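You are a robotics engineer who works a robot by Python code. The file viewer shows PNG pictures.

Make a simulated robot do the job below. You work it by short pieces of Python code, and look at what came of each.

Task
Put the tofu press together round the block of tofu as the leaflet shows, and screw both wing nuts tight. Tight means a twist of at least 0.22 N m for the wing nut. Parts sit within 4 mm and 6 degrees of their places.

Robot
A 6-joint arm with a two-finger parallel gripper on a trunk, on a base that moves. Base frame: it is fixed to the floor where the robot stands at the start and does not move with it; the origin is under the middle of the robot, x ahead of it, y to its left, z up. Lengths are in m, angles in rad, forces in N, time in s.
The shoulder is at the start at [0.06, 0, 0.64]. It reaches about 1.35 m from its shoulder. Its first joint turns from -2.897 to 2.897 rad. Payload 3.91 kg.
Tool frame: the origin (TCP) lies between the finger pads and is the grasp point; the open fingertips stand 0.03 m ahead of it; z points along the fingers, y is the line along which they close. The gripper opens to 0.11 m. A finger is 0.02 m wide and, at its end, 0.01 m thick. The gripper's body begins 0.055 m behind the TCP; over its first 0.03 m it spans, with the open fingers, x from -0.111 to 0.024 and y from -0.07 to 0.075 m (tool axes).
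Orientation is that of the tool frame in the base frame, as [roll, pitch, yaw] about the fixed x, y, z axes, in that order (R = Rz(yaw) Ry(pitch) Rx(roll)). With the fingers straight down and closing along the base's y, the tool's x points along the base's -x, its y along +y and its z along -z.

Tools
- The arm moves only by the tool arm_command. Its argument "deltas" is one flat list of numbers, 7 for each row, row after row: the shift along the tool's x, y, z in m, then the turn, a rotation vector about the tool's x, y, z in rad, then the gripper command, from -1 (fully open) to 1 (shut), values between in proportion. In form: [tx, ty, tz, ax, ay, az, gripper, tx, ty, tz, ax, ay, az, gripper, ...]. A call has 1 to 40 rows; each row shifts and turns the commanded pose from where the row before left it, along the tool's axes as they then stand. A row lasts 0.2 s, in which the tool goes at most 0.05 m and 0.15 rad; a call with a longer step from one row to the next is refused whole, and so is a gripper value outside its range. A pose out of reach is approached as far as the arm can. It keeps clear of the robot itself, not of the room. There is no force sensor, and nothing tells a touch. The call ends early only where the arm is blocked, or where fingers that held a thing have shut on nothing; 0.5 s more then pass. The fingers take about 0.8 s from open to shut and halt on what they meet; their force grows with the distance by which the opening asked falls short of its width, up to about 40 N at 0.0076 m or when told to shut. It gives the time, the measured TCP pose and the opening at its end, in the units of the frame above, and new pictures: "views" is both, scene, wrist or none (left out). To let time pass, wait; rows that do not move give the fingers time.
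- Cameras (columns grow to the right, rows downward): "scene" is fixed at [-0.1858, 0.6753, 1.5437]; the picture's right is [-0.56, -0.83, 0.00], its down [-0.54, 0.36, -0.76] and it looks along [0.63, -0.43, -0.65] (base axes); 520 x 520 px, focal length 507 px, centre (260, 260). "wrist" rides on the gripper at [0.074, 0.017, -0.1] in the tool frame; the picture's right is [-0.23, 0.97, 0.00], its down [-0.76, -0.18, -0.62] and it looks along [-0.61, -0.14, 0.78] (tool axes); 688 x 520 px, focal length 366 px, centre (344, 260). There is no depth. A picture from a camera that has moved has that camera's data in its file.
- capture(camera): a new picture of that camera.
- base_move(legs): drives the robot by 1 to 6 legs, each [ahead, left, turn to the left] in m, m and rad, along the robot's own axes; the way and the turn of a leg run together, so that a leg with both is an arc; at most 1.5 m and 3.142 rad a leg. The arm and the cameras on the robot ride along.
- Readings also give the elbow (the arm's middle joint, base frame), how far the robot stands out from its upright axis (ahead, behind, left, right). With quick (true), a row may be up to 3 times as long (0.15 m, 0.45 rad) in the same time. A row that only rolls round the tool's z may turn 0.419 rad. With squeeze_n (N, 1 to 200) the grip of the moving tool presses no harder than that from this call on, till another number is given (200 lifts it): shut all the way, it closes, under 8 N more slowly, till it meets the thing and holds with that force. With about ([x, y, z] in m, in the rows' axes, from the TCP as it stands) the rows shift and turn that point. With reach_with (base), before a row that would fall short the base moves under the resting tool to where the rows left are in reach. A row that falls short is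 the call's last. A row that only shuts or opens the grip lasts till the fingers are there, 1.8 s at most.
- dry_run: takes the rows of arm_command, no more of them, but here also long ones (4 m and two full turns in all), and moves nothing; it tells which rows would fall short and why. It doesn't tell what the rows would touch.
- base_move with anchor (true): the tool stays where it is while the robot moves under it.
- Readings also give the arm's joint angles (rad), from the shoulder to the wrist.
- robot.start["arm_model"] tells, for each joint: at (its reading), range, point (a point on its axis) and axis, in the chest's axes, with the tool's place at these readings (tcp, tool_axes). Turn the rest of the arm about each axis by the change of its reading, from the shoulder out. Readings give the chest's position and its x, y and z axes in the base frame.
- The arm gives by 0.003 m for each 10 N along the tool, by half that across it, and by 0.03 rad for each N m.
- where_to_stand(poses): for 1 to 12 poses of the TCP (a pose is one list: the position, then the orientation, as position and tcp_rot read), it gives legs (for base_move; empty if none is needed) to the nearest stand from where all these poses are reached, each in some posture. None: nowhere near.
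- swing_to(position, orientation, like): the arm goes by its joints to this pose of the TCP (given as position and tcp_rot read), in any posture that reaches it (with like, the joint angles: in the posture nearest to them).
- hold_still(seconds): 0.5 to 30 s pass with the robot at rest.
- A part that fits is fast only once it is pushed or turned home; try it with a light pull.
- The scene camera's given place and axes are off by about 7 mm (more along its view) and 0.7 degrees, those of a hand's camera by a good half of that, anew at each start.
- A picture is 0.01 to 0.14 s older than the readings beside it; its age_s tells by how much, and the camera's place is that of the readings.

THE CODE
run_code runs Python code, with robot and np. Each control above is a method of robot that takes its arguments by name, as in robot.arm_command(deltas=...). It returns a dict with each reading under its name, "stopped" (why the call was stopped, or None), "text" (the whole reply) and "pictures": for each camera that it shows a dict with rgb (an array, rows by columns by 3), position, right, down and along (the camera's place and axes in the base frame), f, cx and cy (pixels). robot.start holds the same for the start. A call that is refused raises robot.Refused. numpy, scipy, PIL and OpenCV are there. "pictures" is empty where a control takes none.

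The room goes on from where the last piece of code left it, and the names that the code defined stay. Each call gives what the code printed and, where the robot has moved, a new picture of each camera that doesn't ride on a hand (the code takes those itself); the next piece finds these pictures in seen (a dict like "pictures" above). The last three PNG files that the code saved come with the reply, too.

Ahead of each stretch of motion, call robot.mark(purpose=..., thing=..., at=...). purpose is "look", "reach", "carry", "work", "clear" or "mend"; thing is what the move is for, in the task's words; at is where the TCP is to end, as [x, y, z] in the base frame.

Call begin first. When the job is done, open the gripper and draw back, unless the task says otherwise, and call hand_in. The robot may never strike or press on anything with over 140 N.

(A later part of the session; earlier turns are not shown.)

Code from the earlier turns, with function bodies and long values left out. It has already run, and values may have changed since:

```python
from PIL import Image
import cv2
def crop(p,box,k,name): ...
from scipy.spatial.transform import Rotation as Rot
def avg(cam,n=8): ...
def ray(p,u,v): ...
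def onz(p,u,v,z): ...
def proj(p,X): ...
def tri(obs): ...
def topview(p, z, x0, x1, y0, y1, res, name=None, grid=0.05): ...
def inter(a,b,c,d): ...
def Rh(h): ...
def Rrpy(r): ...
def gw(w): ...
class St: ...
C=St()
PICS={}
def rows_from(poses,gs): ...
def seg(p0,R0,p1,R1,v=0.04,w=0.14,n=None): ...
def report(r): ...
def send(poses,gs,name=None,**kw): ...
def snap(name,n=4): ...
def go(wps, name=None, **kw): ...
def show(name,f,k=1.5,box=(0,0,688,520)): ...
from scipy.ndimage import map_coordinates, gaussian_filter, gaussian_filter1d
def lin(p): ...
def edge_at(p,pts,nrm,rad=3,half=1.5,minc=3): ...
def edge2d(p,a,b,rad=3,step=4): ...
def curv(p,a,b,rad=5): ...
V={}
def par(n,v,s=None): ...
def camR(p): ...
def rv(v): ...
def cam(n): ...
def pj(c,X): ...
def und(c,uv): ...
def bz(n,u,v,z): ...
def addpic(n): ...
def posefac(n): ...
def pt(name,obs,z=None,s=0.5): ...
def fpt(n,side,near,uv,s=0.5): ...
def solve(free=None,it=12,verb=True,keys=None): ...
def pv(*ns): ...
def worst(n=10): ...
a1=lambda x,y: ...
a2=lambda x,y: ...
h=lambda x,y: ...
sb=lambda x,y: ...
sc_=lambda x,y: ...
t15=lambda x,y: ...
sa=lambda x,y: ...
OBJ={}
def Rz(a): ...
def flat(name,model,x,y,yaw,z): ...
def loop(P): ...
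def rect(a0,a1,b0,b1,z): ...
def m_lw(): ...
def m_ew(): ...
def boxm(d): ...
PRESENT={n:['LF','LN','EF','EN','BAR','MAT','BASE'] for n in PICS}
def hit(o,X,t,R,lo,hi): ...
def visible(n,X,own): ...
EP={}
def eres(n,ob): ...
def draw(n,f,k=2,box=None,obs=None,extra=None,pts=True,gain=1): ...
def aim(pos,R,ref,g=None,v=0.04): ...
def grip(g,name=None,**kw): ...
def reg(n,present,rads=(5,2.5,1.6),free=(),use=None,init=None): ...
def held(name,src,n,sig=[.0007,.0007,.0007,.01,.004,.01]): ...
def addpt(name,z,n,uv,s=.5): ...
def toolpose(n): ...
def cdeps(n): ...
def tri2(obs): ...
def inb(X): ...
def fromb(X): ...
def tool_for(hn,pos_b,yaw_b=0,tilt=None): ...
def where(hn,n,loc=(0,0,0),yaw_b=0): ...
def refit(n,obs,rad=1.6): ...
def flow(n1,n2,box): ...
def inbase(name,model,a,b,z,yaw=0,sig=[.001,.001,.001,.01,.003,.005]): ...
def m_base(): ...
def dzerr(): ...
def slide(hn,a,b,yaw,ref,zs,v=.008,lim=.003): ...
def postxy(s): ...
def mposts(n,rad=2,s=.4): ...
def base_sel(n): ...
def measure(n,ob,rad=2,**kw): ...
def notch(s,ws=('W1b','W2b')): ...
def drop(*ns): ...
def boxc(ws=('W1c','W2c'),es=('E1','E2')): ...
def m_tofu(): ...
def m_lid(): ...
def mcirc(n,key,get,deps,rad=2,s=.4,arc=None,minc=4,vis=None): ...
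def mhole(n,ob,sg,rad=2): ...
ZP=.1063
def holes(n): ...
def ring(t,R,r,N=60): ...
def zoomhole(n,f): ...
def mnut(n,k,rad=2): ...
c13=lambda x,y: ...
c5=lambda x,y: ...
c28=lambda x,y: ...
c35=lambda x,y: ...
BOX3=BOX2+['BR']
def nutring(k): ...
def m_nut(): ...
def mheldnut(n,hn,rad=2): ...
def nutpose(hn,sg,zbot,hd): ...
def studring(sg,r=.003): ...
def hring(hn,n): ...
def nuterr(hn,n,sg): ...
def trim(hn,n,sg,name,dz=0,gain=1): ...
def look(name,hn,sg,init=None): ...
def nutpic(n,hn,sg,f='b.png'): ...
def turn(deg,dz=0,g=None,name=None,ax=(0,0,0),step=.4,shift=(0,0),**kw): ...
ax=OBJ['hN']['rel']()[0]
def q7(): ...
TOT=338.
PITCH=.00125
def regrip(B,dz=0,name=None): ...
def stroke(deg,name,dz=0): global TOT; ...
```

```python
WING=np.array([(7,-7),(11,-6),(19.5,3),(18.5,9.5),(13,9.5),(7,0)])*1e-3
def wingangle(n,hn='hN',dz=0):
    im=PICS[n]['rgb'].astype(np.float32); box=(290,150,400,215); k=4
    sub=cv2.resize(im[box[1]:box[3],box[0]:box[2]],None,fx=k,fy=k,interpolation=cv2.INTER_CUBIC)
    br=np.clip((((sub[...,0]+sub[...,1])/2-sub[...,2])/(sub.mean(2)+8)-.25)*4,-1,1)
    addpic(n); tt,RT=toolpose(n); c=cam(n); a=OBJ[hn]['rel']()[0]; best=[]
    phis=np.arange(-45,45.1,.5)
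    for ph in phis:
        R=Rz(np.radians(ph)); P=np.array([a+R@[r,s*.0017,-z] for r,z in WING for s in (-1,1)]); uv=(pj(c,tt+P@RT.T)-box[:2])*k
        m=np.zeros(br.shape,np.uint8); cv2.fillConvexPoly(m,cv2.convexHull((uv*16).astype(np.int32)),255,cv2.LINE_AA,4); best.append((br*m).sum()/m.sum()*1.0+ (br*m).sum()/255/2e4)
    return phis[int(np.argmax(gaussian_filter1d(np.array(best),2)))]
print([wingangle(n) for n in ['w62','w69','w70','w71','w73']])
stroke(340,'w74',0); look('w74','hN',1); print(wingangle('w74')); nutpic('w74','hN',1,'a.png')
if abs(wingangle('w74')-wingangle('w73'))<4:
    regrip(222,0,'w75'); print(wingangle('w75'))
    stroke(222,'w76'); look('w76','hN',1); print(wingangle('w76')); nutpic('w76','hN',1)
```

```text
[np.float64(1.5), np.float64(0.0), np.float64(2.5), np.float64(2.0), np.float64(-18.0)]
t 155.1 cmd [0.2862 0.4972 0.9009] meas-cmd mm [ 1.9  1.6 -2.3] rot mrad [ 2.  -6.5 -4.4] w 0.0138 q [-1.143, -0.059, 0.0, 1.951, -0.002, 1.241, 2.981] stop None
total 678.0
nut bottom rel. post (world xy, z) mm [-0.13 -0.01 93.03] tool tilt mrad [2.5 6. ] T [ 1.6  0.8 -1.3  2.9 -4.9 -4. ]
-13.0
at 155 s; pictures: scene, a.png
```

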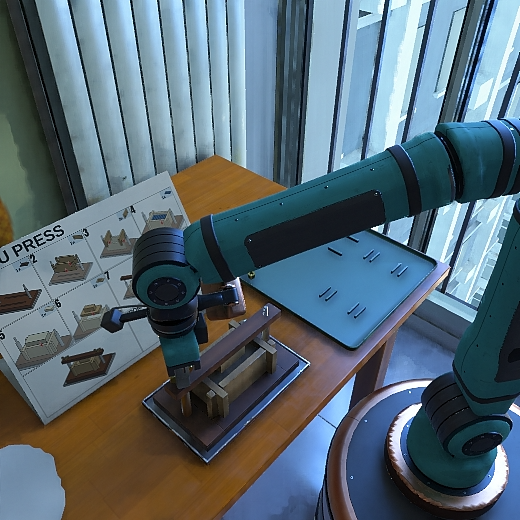

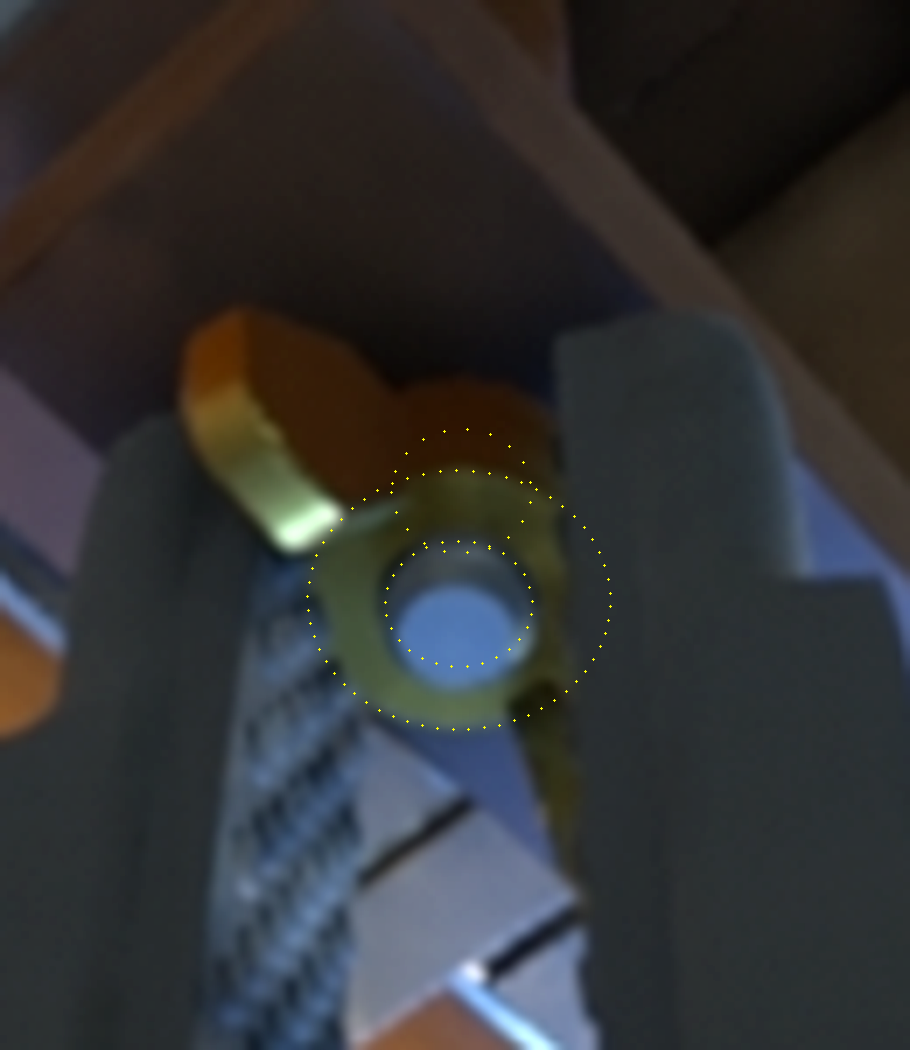

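```python
def intool(n,uv,z):
    c=cam(n); tt,RT=toolpose(n); d=RT.T@c[1]@np.append(und(c,uv),1); o=RT.T@(c[0]-tt); return o+d*(z-o[2])/d[2]
def blob(n):
    box=(332,200,360,240);k=8; im=cv2.resize(PICS[n]['rgb'][box[1]:box[3],box[0]:box[2]].astype(np.float32),None,fx=k,fy=k,interpolation=cv2.INTER_CUBIC); return im
ns=['w69','w70','w71','w73','w74']
ims=[]
for n in ns:
    im=np.array(Image.fromarray(PICS[n]['rgb']).crop((322,192,368,240)).resize((460,480),Image.BICUBIC)).astype(float); im=(255*(im/255)**.6).astype(np.uint8).copy()
    for y in range(0,480,20): cv2.line(im,(225 if y%100 else 215,y),(235,y),(255,0,0),1)
    ims.append(im)
Image.fromarray(np.r_[np.concatenate(ims[:3],1),np.concatenate(ims[3:]+[ims[0]*0],1)]).save('a.png')
def wingangle(n,hn='hN',dbg=False):
    addpic(n); tt,RT=toolpose(n); c=cam(n); a=OBJ[hn]['rel']()[0]; im=PICS[n]['rgb'].astype(float); phis=np.radians(np.arange(-50,50,.25)); sc=0
    for r,z in [(19.2,4.5),(19,6),(18.5,8)]:
        P=a+np.c_[r*1e-3*np.cos(phis),r*1e-3*np.sin(phis),-z*1e-3+0*phis]; uv=pj(c,tt+P@RT.T)-.5
        v=np.stack([map_coordinates(im[...,k],[uv[:,1],uv[:,0]],order=1) for k in range(3)],1); sc=sc+(v[:,0]-v[:,2])
    sc=gaussian_filter1d(sc,3); i=np.argmax(gaussian_filter1d(sc,12)); hi=sc[i]; j=i
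    while j>0 and sc[j]>hi*.5: j-=1
    return round(float(np.degrees(phis[j]))+5.5,1)
print([wingangle(n) for n in ['w62','w69','w70','w71','w73','w74']])
```

```text
[1.5, 1.0, 1.5, 1.0, -22.2, -24.8]
at 155 s; pictures: a.png
```

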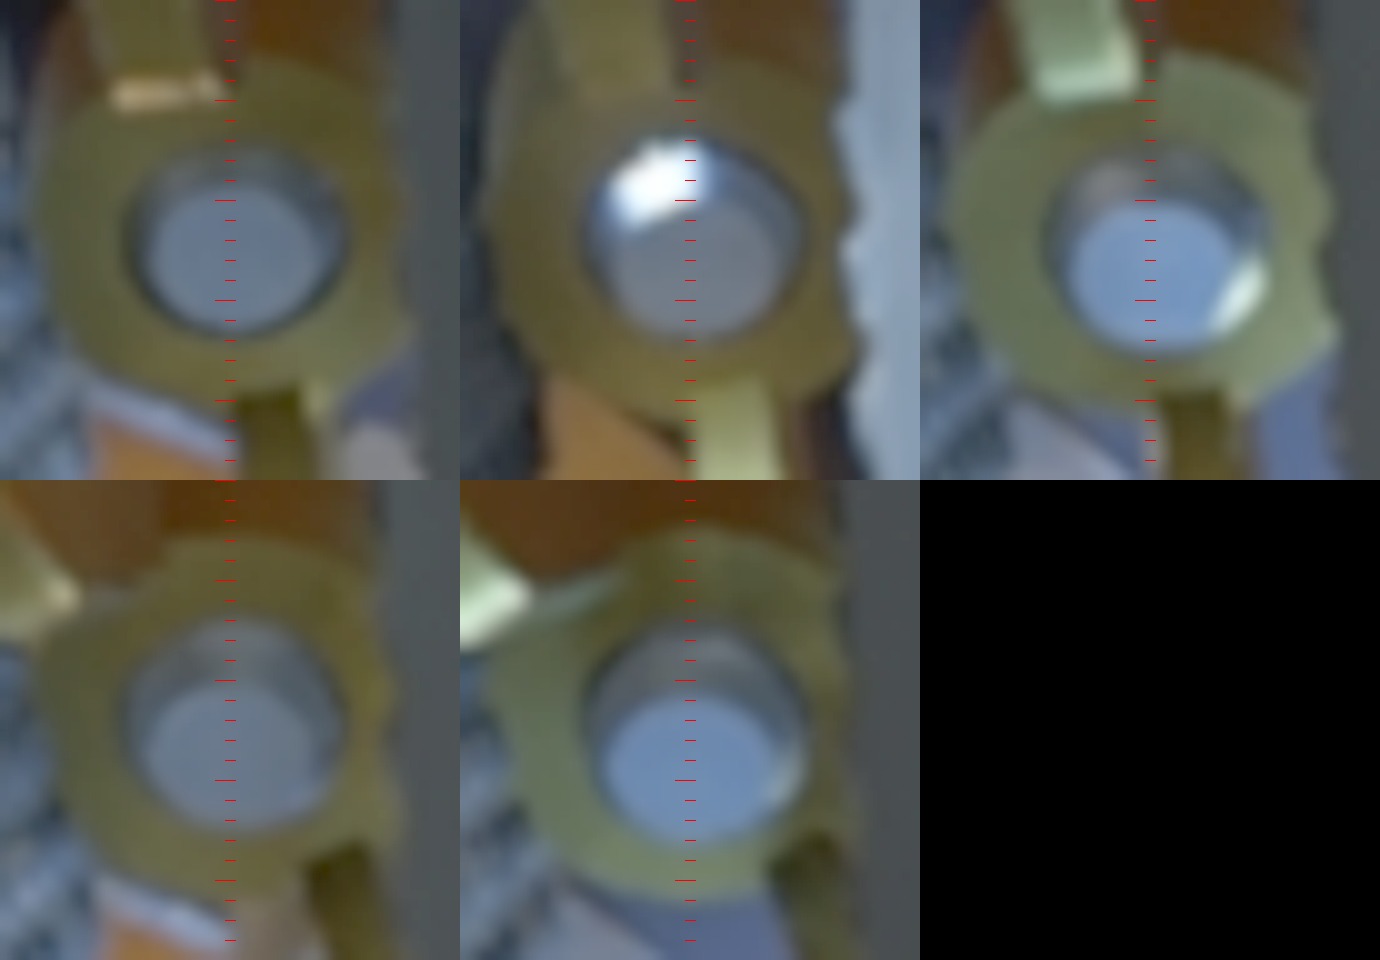

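```python
K=74
def nm():
    global K; K+=1; return f'w{K}'
def lag(): return Rot.from_matrix(Rrpy(C.r['tcp_rot'])@C.R.T).as_rotvec()[2]*1e3
def steps(degs,sg,hn='hN',lim=3):
    ph0=wingangle(f'w{K}',hn)
    for d in degs:
        n=nm(); stroke(d,n); ph=wingangle(n,hn); look(n,hn,sg); print('   ',n,'wing',ph)
        if ph<ph0-(lim if d<100 else 6) or C.r['stopped']: print('SLIP'); return False
        ph0=ph
    return True
regrip(225,.0004,nm()); print(wingangle(f'w{K}'))
ok=steps([225],1)
if ok:
    regrip(340,0,nm()); print(wingangle(f'w{K}'))
    ok=steps([160,30,30,30,30,30,30],1)
nutpic(f'w{K}','hN',1)
```

```text
t 156.5 cmd [0.2862 0.4972 0.9013] meas-cmd mm [ 1.6  0.4 -2.1] rot mrad [ 1.2 -1.9 -5.4] w 0.0516 q [-1.141, -0.059, 0.0, 1.951, -0.002, 1.244, 2.981] stop None
t 159.2 cmd [0.2866 0.4966 0.9013] meas-cmd mm [ 1.7  1.1 -2.1] rot mrad [-1.7 -6.9 -0.2] w 0.0516 q [-1.141, -0.059, 0.0, 1.951, -0.003, 1.244, -0.949] stop None
t 160.0 cmd [0.2866 0.4966 0.9013] meas-cmd mm [ 1.2  1.2 -2.1] rot mrad [-2.7 -5.2 -0.2] w 0.0139 q [-1.143, -0.059, 0.0, 1.951, -0.003, 1.244, -0.949] stop None
21.8
t 162.8 cmd [0.2862 0.4972 0.9006] meas-cmd mm [ 2.6  1.3 -2. ] rot mrad [-0.7  2.7 -5.4] w 0.0138 q [-1.14, -0.056, 0.0, 1.95, 0.007, 1.246, 2.978] stop None
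total 903.0
nut bottom rel. post (world xy, z) mm [-0.06  0.13 92.76] tool tilt mrad [-4.6  5.2] T [ 1.9  1.  -1.2  2.   2.2 -6.9]
    w76 wing 21.5
t 163.4 cmd [0.2862 0.4972 0.9006] meas-cmd mm [ 4.8  0.5 -3. ] rot mrad [-3.9 -1.6 -0.4] w 0.052 q [-1.14, -0.056, 0.0, 1.95, -0.002, 1.248, 2.974] stop None
t 167.2 cmd [0.2863 0.4972 0.9006] meas-cmd mm [ 3.3  2.2 -2.6] rot mrad [-4.  -3.7  0.6] w 0.052 q [-1.141, -0.056, 0.0, 1.95, -0.002, 1.246, -2.957] stop None
t 168.0 cmd [0.2863 0.4972 0.9006] meas-cmd mm [ 3.1  1.4 -2.6] rot mrad [-5.  -1.6  0.7] w 0.0146 q [-1.141, -0.056, 0.0, 1.95, 0.0, 1.248, -2.958] stop None
1.5
t 170.0 cmd [0.2864 0.4964 0.9   ] meas-cmd mm [ 2.8  1.7 -2.5] rot mrad [-2.2  1.   2.2] w 0.0146 q [-1.14, -0.056, 0.0, 1.951, 0.003, 1.246, -0.171] stop None
total 1063.0
nut bottom rel. post (world xy, z) mm [ 0.18  0.47 92.18] tool tilt mrad [-7.3 -0.1] T [ 2.2  1.5 -1.2 -3.2  4.8  4.2]
    w78 wing 1.8
t 171.1 cmd [0.2862 0.4964 0.8999] meas-cmd mm [ 2.   1.4 -3.4] rot mrad [-3.4  2.9 -5.2] w 0.0146 q [-1.14, -0.058, 0.0, 1.951, 0.005, 1.246, 0.36] stop None
total 1093.0
nut bottom rel. post (world xy, z) mm [-0.01  0.65 92.44] tool tilt mrad [-10.   -3.5] T [ 2.1  1.7 -0.8 -6.6  7.6 -3.3]
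    w79 wing 2.5
t 172.2 cmd [0.286  0.4965 0.8998] meas-cmd mm [ 2.1  1.4 -3.4] rot mrad [-0.6 -1.8 -6.6] w 0.0146 q [-1.141, -0.058, 0.0, 1.953, 0.002, 1.243, 0.885] stop None
total 1123.0
nut bottom rel. post (world xy, z) mm [ 0.7   0.56 91.44] tool tilt mrad [-5.1 -0.2] T [ 2.6  1.6 -1.7 -3.4  2.7 -5.2]
    w80 wing 2.8
t 173.2 cmd [0.2859 0.4967 0.8997] meas-cmd mm [ 2.2  1.3 -3.4] rot mrad [ 2.1 -0.7 -2.2] w 0.0146 q [-1.14, -0.058, 0.0, 1.953, 0.003, 1.241, 1.405] stop None
total 1153.0
nut bottom rel. post (world xy, z) mm [ 0.69  0.29 91.27] tool tilt mrad [-6.8  2.2] T [ 2.7  1.2 -1.8 -0.9  4.4 -1.5]
    w81 wing 1.8
t 174.4 cmd [0.2859 0.4969 0.8996] meas-cmd mm [ 2.2  1.2 -3.4] rot mrad [ 0.8 -3.6 -2.6] w 0.0146 q [-1.143, -0.058, 0.0, 1.953, 0.0, 1.239, 1.934] stop None
total 1183.0
nut bottom rel. post (world xy, z) mm [ 0.67  0.4  91.56] tool tilt mrad [-4.5  1.9] T [ 2.6  1.3 -1.4 -1.2  2.1 -6.1]
    w82 wing 1.5
t 175.4 cmd [0.286  0.4971 0.8995] meas-cmd mm [ 2.2  1.1 -3.4] rot mrad [-1.7 -3.7 -3. ] w 0.0146 q [-1.143, -0.058, 0.0, 1.953, -0.002, 1.239, 2.456] stop None
total 1213.0
nut bottom rel. post (world xy, z) mm [-0.03  0.49 92.03] tool tilt mrad [1.9 0.1] T [ 1.7  1.5 -0.8 -3.  -4.3 -1.4]
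    w83 wing 2.2
t 176.4 cmd [0.2862 0.4972 0.8994] meas-cmd mm [ 2.1  1.1 -3.4] rot mrad [-1.9 -5.5 -5.4] w 0.0146 q [-1.143, -0.056, 0.0, 1.953, -0.003, 1.241, 2.985] stop None
total 1243.0
nut bottom rel. post (world xy, z) mm [-0.14  0.04 91.42] tool tilt mrad [4.2 2.5] T [ 1.5  1.  -1.3 -0.6 -6.6 -4.3]
    w84 wing 1.5
at 176 s; pictures: scene, b.png
```

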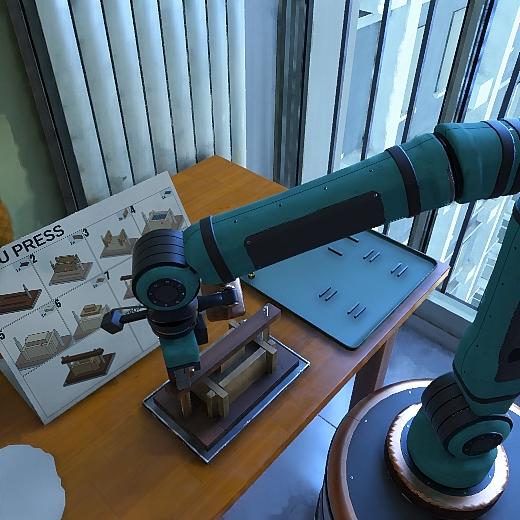

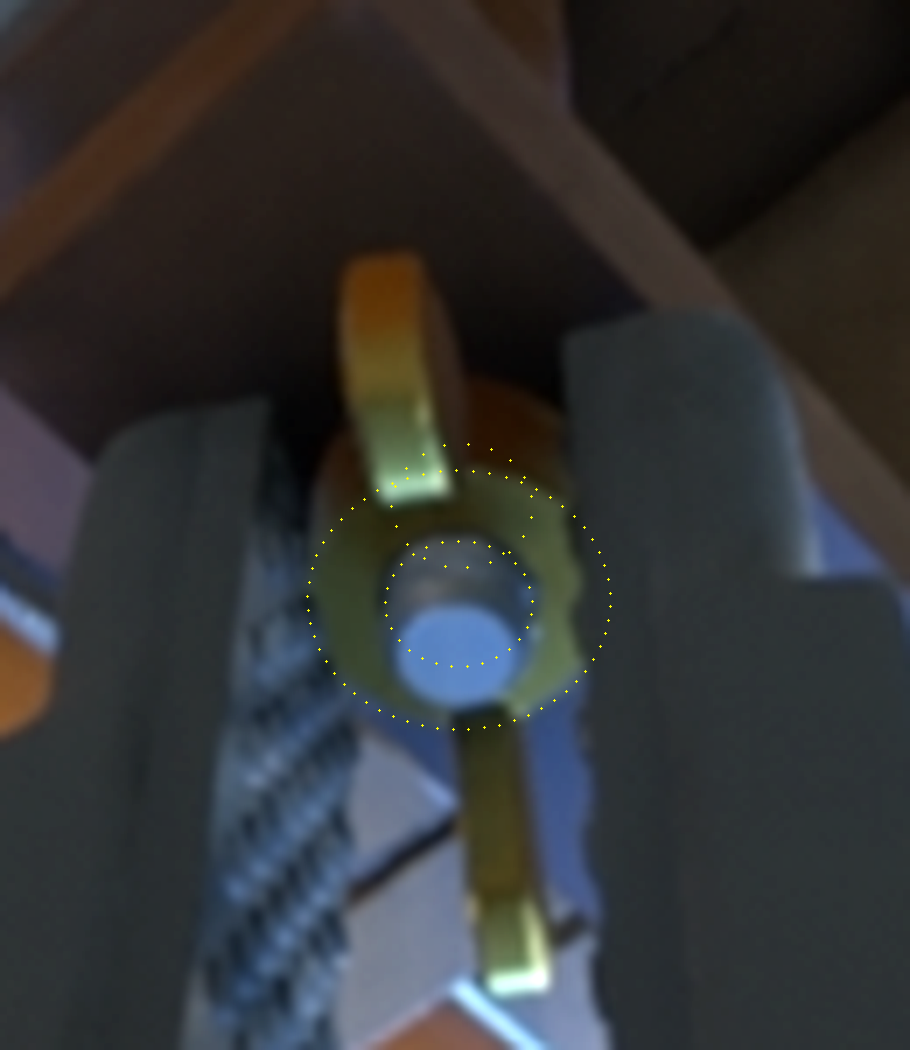

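```python
def regrip(B,dz=0,name=None,**kw):
    send([(C.p+[0,0,dz],C.R)],[gw(.052)]) if dz==0 else send([(C.p+[0,0,dz],C.R)]*2,[gw(.052)]*2)
    assert C.r['gripper_width']>.048
    turn(-B,0,None,None,ax,step=.415); grip(1,name,**kw)
regrip(340,0,nm(),squeeze_n=18); print(wingangle(f'w{K}'))
ok=steps([30]*9,1)
nutpic(f'w{K}','hN',1)
```

```text
t 177.3 cmd [0.2862 0.4972 0.8994] meas-cmd mm [ 2.  -0.2 -3. ] rot mrad [-4.  -5.9  0.6] w 0.0515 q [-1.143, -0.056, 0.0, 1.955, -0.003, 1.241, 2.978] stop None
t 180.9 cmd [0.2863 0.4972 0.8994] meas-cmd mm [ 4.4  1.6 -2.5] rot mrad [ 0.  -1.5  3.6] w 0.0515 q [-1.14, -0.054, 0.0, 1.951, 0.002, 1.243, -2.965] stop None
t 183.3 cmd [0.2863 0.4972 0.8994] meas-cmd mm [ 3.9  1.6 -2.5] rot mrad [-3.5  2.2 -4.3] w 0.0144 q [-1.14, -0.054, 0.0, 1.951, 0.003, 1.244, -2.96] stop None
-20.2
t 184.5 cmd [0.2865 0.4971 0.8993] meas-cmd mm [ 3.8  1.4 -2.4] rot mrad [ 0.5 -4.1 -3.8] w 0.0145 q [-1.141, -0.058, 0.0, 1.955, -0.002, 1.236, -2.431] stop None
total 1273.0
nut bottom rel. post (world xy, z) mm [ 0.3   0.53 90.75] tool tilt mrad [2.5 5.4] T [ 2.   1.3 -1.9  2.3 -4.9 -4.2]
    w86 wing -24.8
SLIP
at 185 s; pictures: scene, b.png
```

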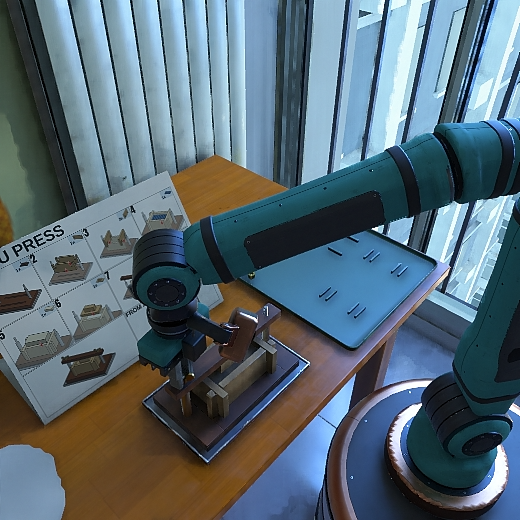

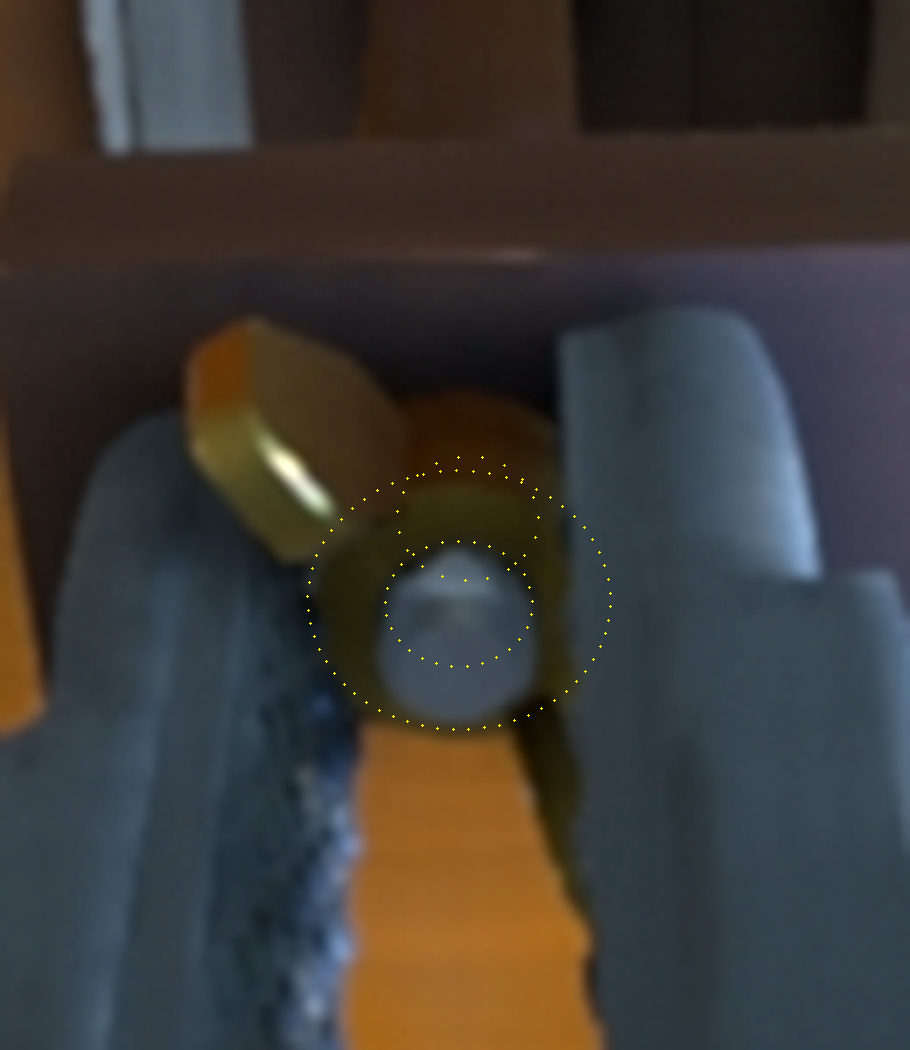

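```python
PITCH=0
ok=steps([30]*8,1)
nutpic(f'w{K}','hN',1)
```

```text
t 185.5 cmd [0.2866 0.4969 0.8993] meas-cmd mm [ 2.5  1.9 -4.1] rot mrad [-1.8 -5.6  3.8] w 0.0145 q [-1.141, -0.058, 0.0, 1.955, -0.003, 1.237, -1.911] stop None
total 1303.0
nut bottom rel. post (world xy, z) mm [ 0.16  0.21 90.37] tool tilt mrad [5.8 0. ] T [ 1.8  1.2 -2.3 -3.1 -8.3  2.7]
    w87 wing -24.2
t 186.5 cmd [0.2867 0.4967 0.8993] meas-cmd mm [ 2.6  1.8 -4.2] rot mrad [-3.7  2.9 -6.5] w 0.0145 q [-1.138, -0.054, 0.0, 1.953, 0.005, 1.244, -1.388] stop None
total 1333.0
nut bottom rel. post (world xy, z) mm [ 0.02  0.06 89.9 ] tool tilt mrad [-4.4  0.6] T [ 1.9  1.  -2.8 -2.6  2.  -5. ]
    w88 wing -23.8
t 187.5 cmd [0.2866 0.4965 0.8993] meas-cmd mm [ 2.   1.  -3.6] rot mrad [-2.9 -0.6 -1. ] w 0.0145 q [-1.14, -0.056, 0.0, 1.955, 0.002, 1.243, -0.864] stop None
total 1363.0
nut bottom rel. post (world xy, z) mm [-0.04 -0.25 90.22] tool tilt mrad [0.4 7.8] T [ 1.7  0.5 -2.4  4.7 -2.9 -1. ]
    w89 wing -24.0
t 188.5 cmd [0.2864 0.4964 0.8993] meas-cmd mm [ 1.9  1.1 -3.7] rot mrad [-3.7  2.2 -1.4] w 0.0145 q [-1.14, -0.056, 0.0, 1.955, 0.005, 1.244, -0.342] stop None
total 1393.0
nut bottom rel. post (world xy, z) mm [ 0.04 -0.11 89.97] tool tilt mrad [-6.3  3.5] T [ 2.   0.8 -2.7  0.4  3.9 -0.1]
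    w90 wing -24.2
t 189.5 cmd [0.2862 0.4964 0.8993] meas-cmd mm [ 2.7  1.3 -3.5] rot mrad [-2.9  3.   4.2] w 0.0145 q [-1.14, -0.056, 0.0, 1.955, 0.005, 1.243, 0.176] stop None
total 1423.0
nut bottom rel. post (world xy, z) mm [-0.    0.14 90.14] tool tilt mrad [-9.5 -3.1] T [ 2.1  1.2 -2.5 -6.2  7.   3.4]
    w91 wing -25.0
t 190.5 cmd [0.286  0.4965 0.8993] meas-cmd mm [ 2.7  1.6 -3.5] rot mrad [-3.4 -0.4 -3.2] w 0.0145 q [-1.141, -0.056, 0.0, 1.955, 0.0, 1.243, 0.71] stop None
total 1453.0
nut bottom rel. post (world xy, z) mm [ 0.28  0.44 89.87] tool tilt mrad [-4.8 -2.3] T [ 2.2  1.5 -2.8 -5.4  2.4 -3.5]
    w92 wing -26.8
t 191.5 cmd [0.2859 0.4966 0.8993] meas-cmd mm [ 3.5  2.4 -3.9] rot mrad [-2.1  2.5 19.3] w 0.0152 q [-1.14, -0.056, 0.0, 1.953, 0.003, 1.243, 1.211] stop None
total 1483.0
nut bottom rel. post (world xy, z) mm [ 0.63  0.45 89.72] tool tilt mrad [-8.4 -1.7] T [ 2.7  1.5 -2.9 -4.8  6.  18.3]
    w93 wing -36.0
SLIP
at 192 s; pictures: scene, b.png
```

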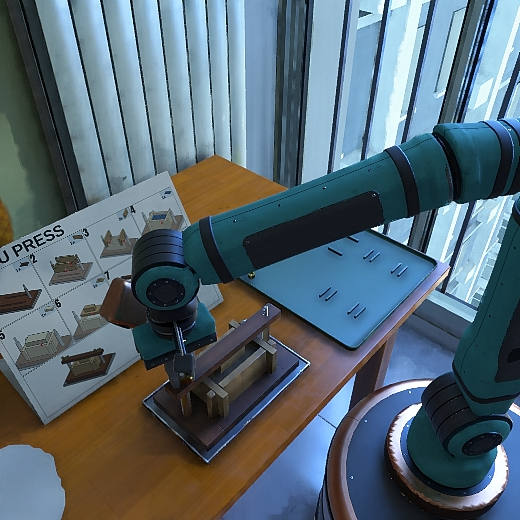

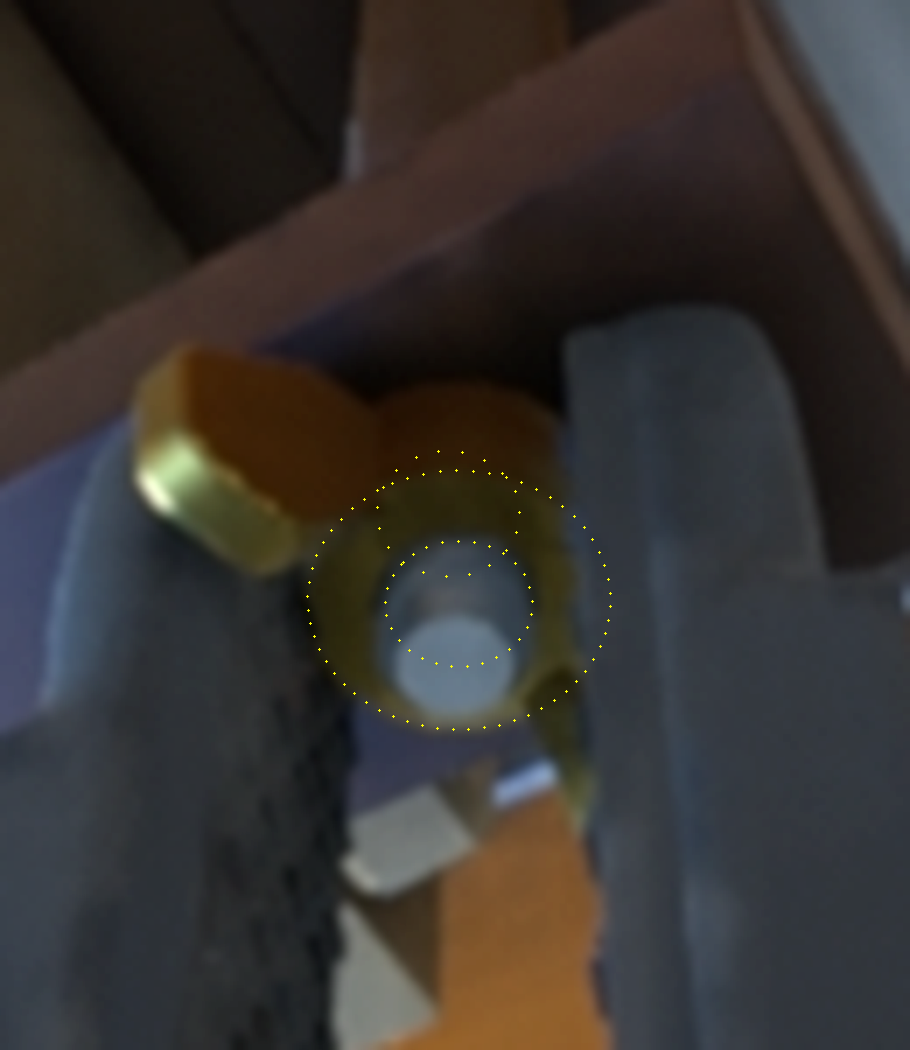

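```python
drop(*[f'w{k}' for k in range(63,K+1)])
robot.mark(purpose='clear',thing='first wing nut',at=[0.31,0.46,0.95])
grip(gw(.04),nm()); print('wing after release',wingangle(f'w{K}')); reg(f'w{K}',BOX3); draw(f'w{K}','a.png',obs=[]); drop(f'w{K}')
go([(C.p+[0,0,.028],None,None,.03),((0.31,0.46,0.95),196,gw(.03))])
ref=(V['Tw59']+V['Tw39'])/2; P=np.r_[V['n2'],.7876]; hd=315
robot.mark(purpose='reach',thing='second wing nut',at=list(map(float,P)))
go([((0.42,0.29,0.95),265),((0.515,0.215,0.885),305),aim(P+[-.002,.001,.055],hd,ref),aim(P+[0,0,.028],hd,ref,v=.02)],'w100')
reg('w100',[],rads=()); draw('w100','b.png',4,(200,100,480,340),extra=nutring('n2'))
PICS['s100']=avg('scene',8); PRESENT['s100']=BOX3; draw('s100','c.png',6,(135,295,315,470),gain=1.3)
```

```text
t 192.1 cmd [0.2859 0.4966 0.8993] meas-cmd mm [ 3.3  0.9 -3.9] rot mrad [-5.2  2.8 -1.7] w 0.0398 q [-1.14, -0.054, 0.0, 1.951, 0.003, 1.244, 1.227] stop None
wing after release -36.2
t 193.7 cmd [0.31 0.46 0.95] meas-cmd mm [ 2.2  2.9 -3.8] rot mrad [ 1.5 -3.7 -0.7] w 0.0289 q [-1.073, -0.11, 0.0, 1.911, -0.003, 1.337, 0.796] stop None
t 197.8 cmd [0.5334 0.204  0.8164] meas-cmd mm [ 3.2  0.5 -1.3] rot mrad [-1.   3.4  1.4] w 0.0289 q [-0.407, -0.059, 0.0, 2.112, 0.002, 1.091, -1.951] stop None
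at 198 s; pictures: scene, a.png, b.png, c.png
```

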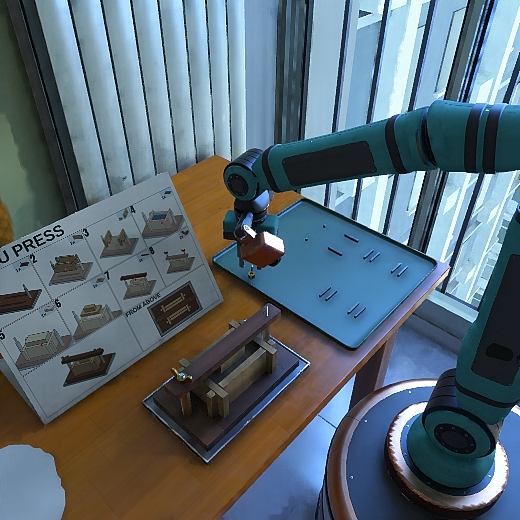

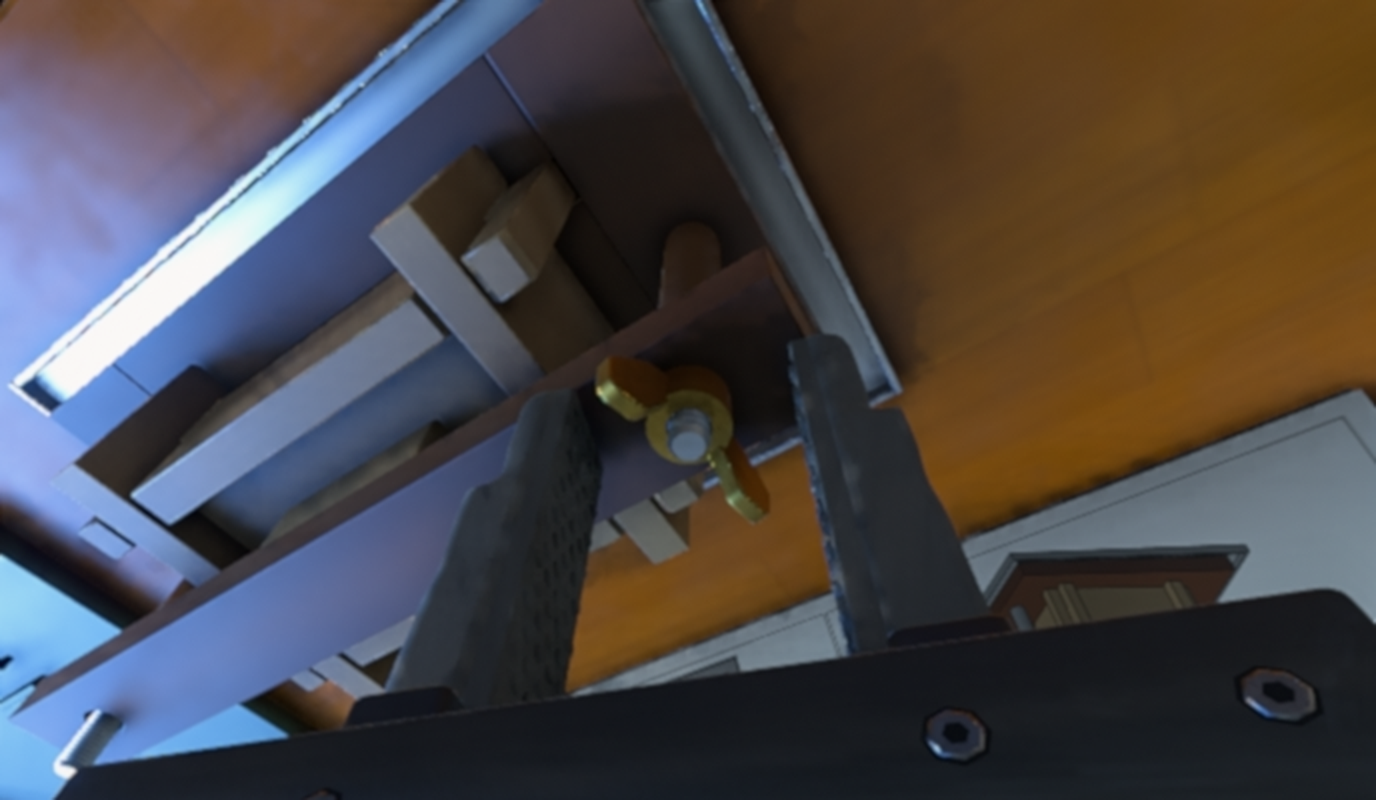

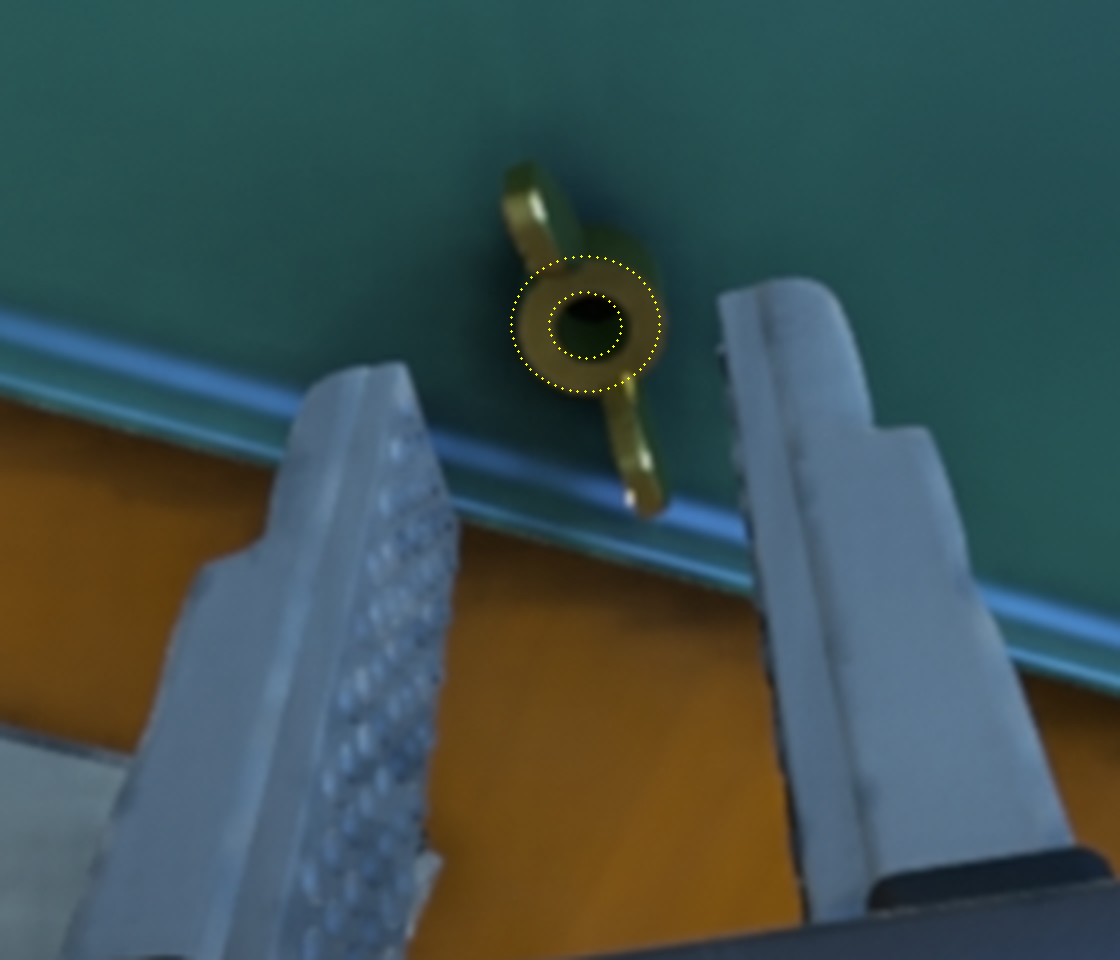

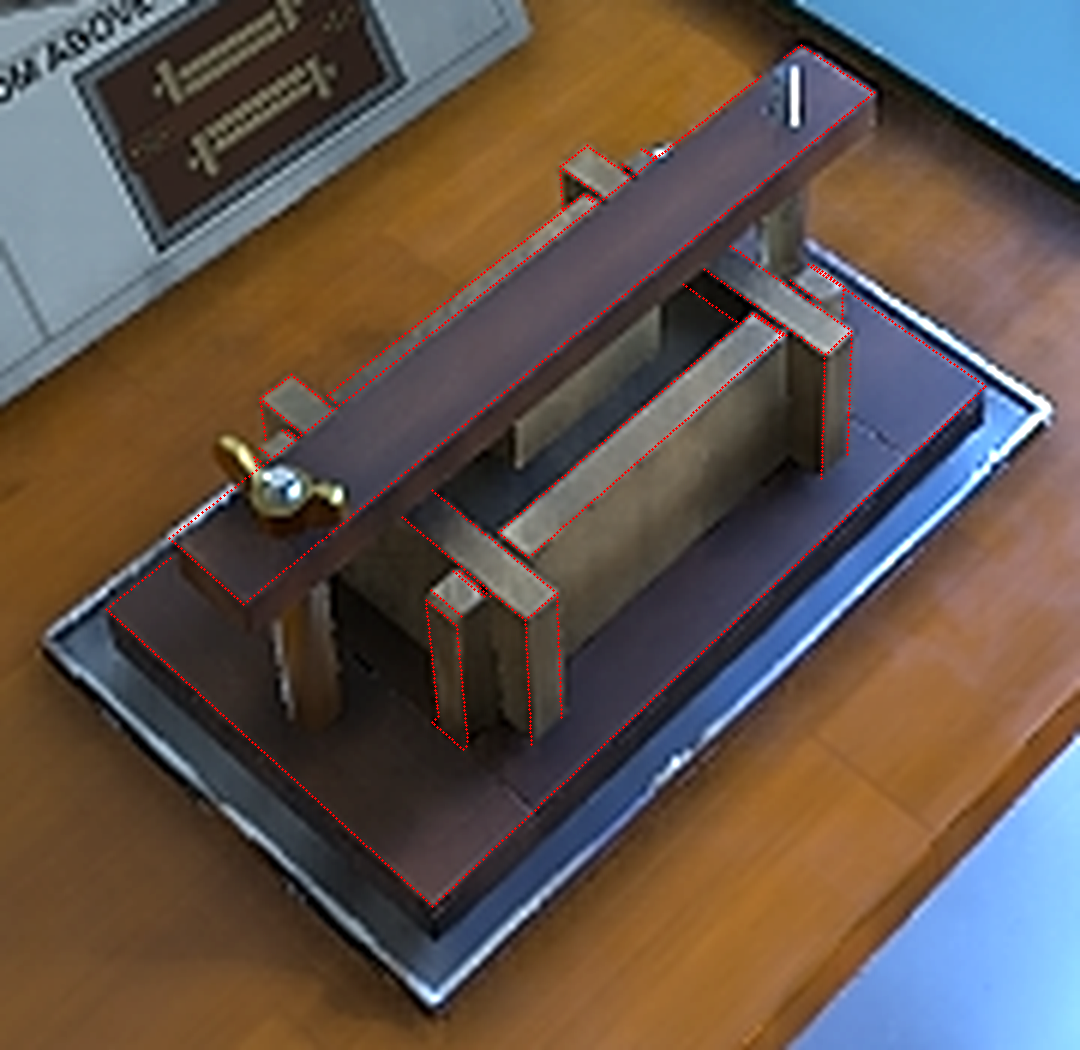

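```python
for rad in (3,2): mnut('w100','n2',rad); solve(['Tw100'],verb=False)
pv('Tw100')
go([aim(P,hd,'w100',gw(.024),v=.01)],'w101')
reg('w101',[],rads=(),init=V['Tw100'].copy())
for rad in (4,2): mnut('w101','n2',rad); solve(['Tw101'],verb=False)
tt,RT=toolpose('w101'); rel=RT.T@(np.r_[V['n2'],V['znut']]-tt); print(rel,len(EP['w101',('n2',1)][0]))
draw('w101','c.png',6,(240,140,420,310),extra=nutring('n2'),gain=1.5)
if abs(rel[:2]).max()<.0015 and .0195<rel[2]<.023 and len(EP['w101',('n2',1)][0])>25:
    grip(1,'w102',squeeze_n=200)
    OBJ['N2']=dict(m='nut',fr=lambda n=None:(np.r_[V['n2'],V['znut']],Rz(np.radians(323))),dp=['n2','znut'])
    held('hN2','N2','w101',sig=[.0007,.001,.0002,.002,.002,.002]); reg('w102',['hN2'],rads=())
    for rad in (3,1.6): mheldnut('w102','hN2',rad); solve(['hN2'],verb=False)
    print(OBJ['hN2']['rel']()[0],wingangle('w102','hN2'))
    ref=np.array([.0014,.0011,-.0008,-.002,-.001,0]); H2=38
    robot.mark(purpose='carry',thing='second wing nut',at=list(map(float,nutpose('hN2',-1,.096,H2)[0])))
    go([(C.p+[0,0,.02],None,None,.02),(C.p+[-.01,.004,.06],),((0.43,0.255,0.925),352),aim(nutpose('hN2',-1,ZP+.03,H2)[0]+[.012,-.007,0],32,ref),aim(*nutpose('hN2',-1,ZP+.012,H2),ref),aim(*nutpose('hN2',-1,ZP+.003,H2),ref)],'w103')
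    look('w103','hN2',-1); draw('w103','a.png'); nutpic('w103','hN2',-1)
```

```text
Tw100 [ 2.37  1.27 -1.4  -1.07  1.48  1.15] +- [0.15 0.2  0.44 1.65 1.65 1.66]
t 198.9 cmd [0.5318 0.2041 0.789 ] meas-cmd mm [ 2.8  1.5 -2. ] rot mrad [-6.4 -1.6  1.5] w 0.0237 q [-0.41, -0.044, 0.0, 2.152, -0.007, 1.03, -1.943] stop None
[-0.0001 -0.0005  0.0215] 41
t 199.4 cmd [0.5318 0.2041 0.789 ] meas-cmd mm [ 3.   0.6 -3.2] rot mrad [-0.7 -4.6  0.6] w 0.0145 q [-0.408, -0.045, 0.0, 2.154, -0.003, 1.023, -1.948] stop None
[-0.0005  0.0002  0.0214] -9.5
t 202.9 cmd [0.335  0.3034 0.9173] meas-cmd mm [ 2.8  2.9 -4.4] rot mrad [0.2 2.  3.8] w 0.0144 q [-0.833, -0.295, 0.0, 2.136, 0.003, 1.297, -2.976] stop None
nut bottom rel. post (world xy, z) mm [  0.43   1.22 106.3 ] tool tilt mrad [0.1 4.3] T [ 1.9  2.2 -3.8  2.3 -1.1  1. ]
at 203 s; pictures: scene, c.png, a.png, b.png
```

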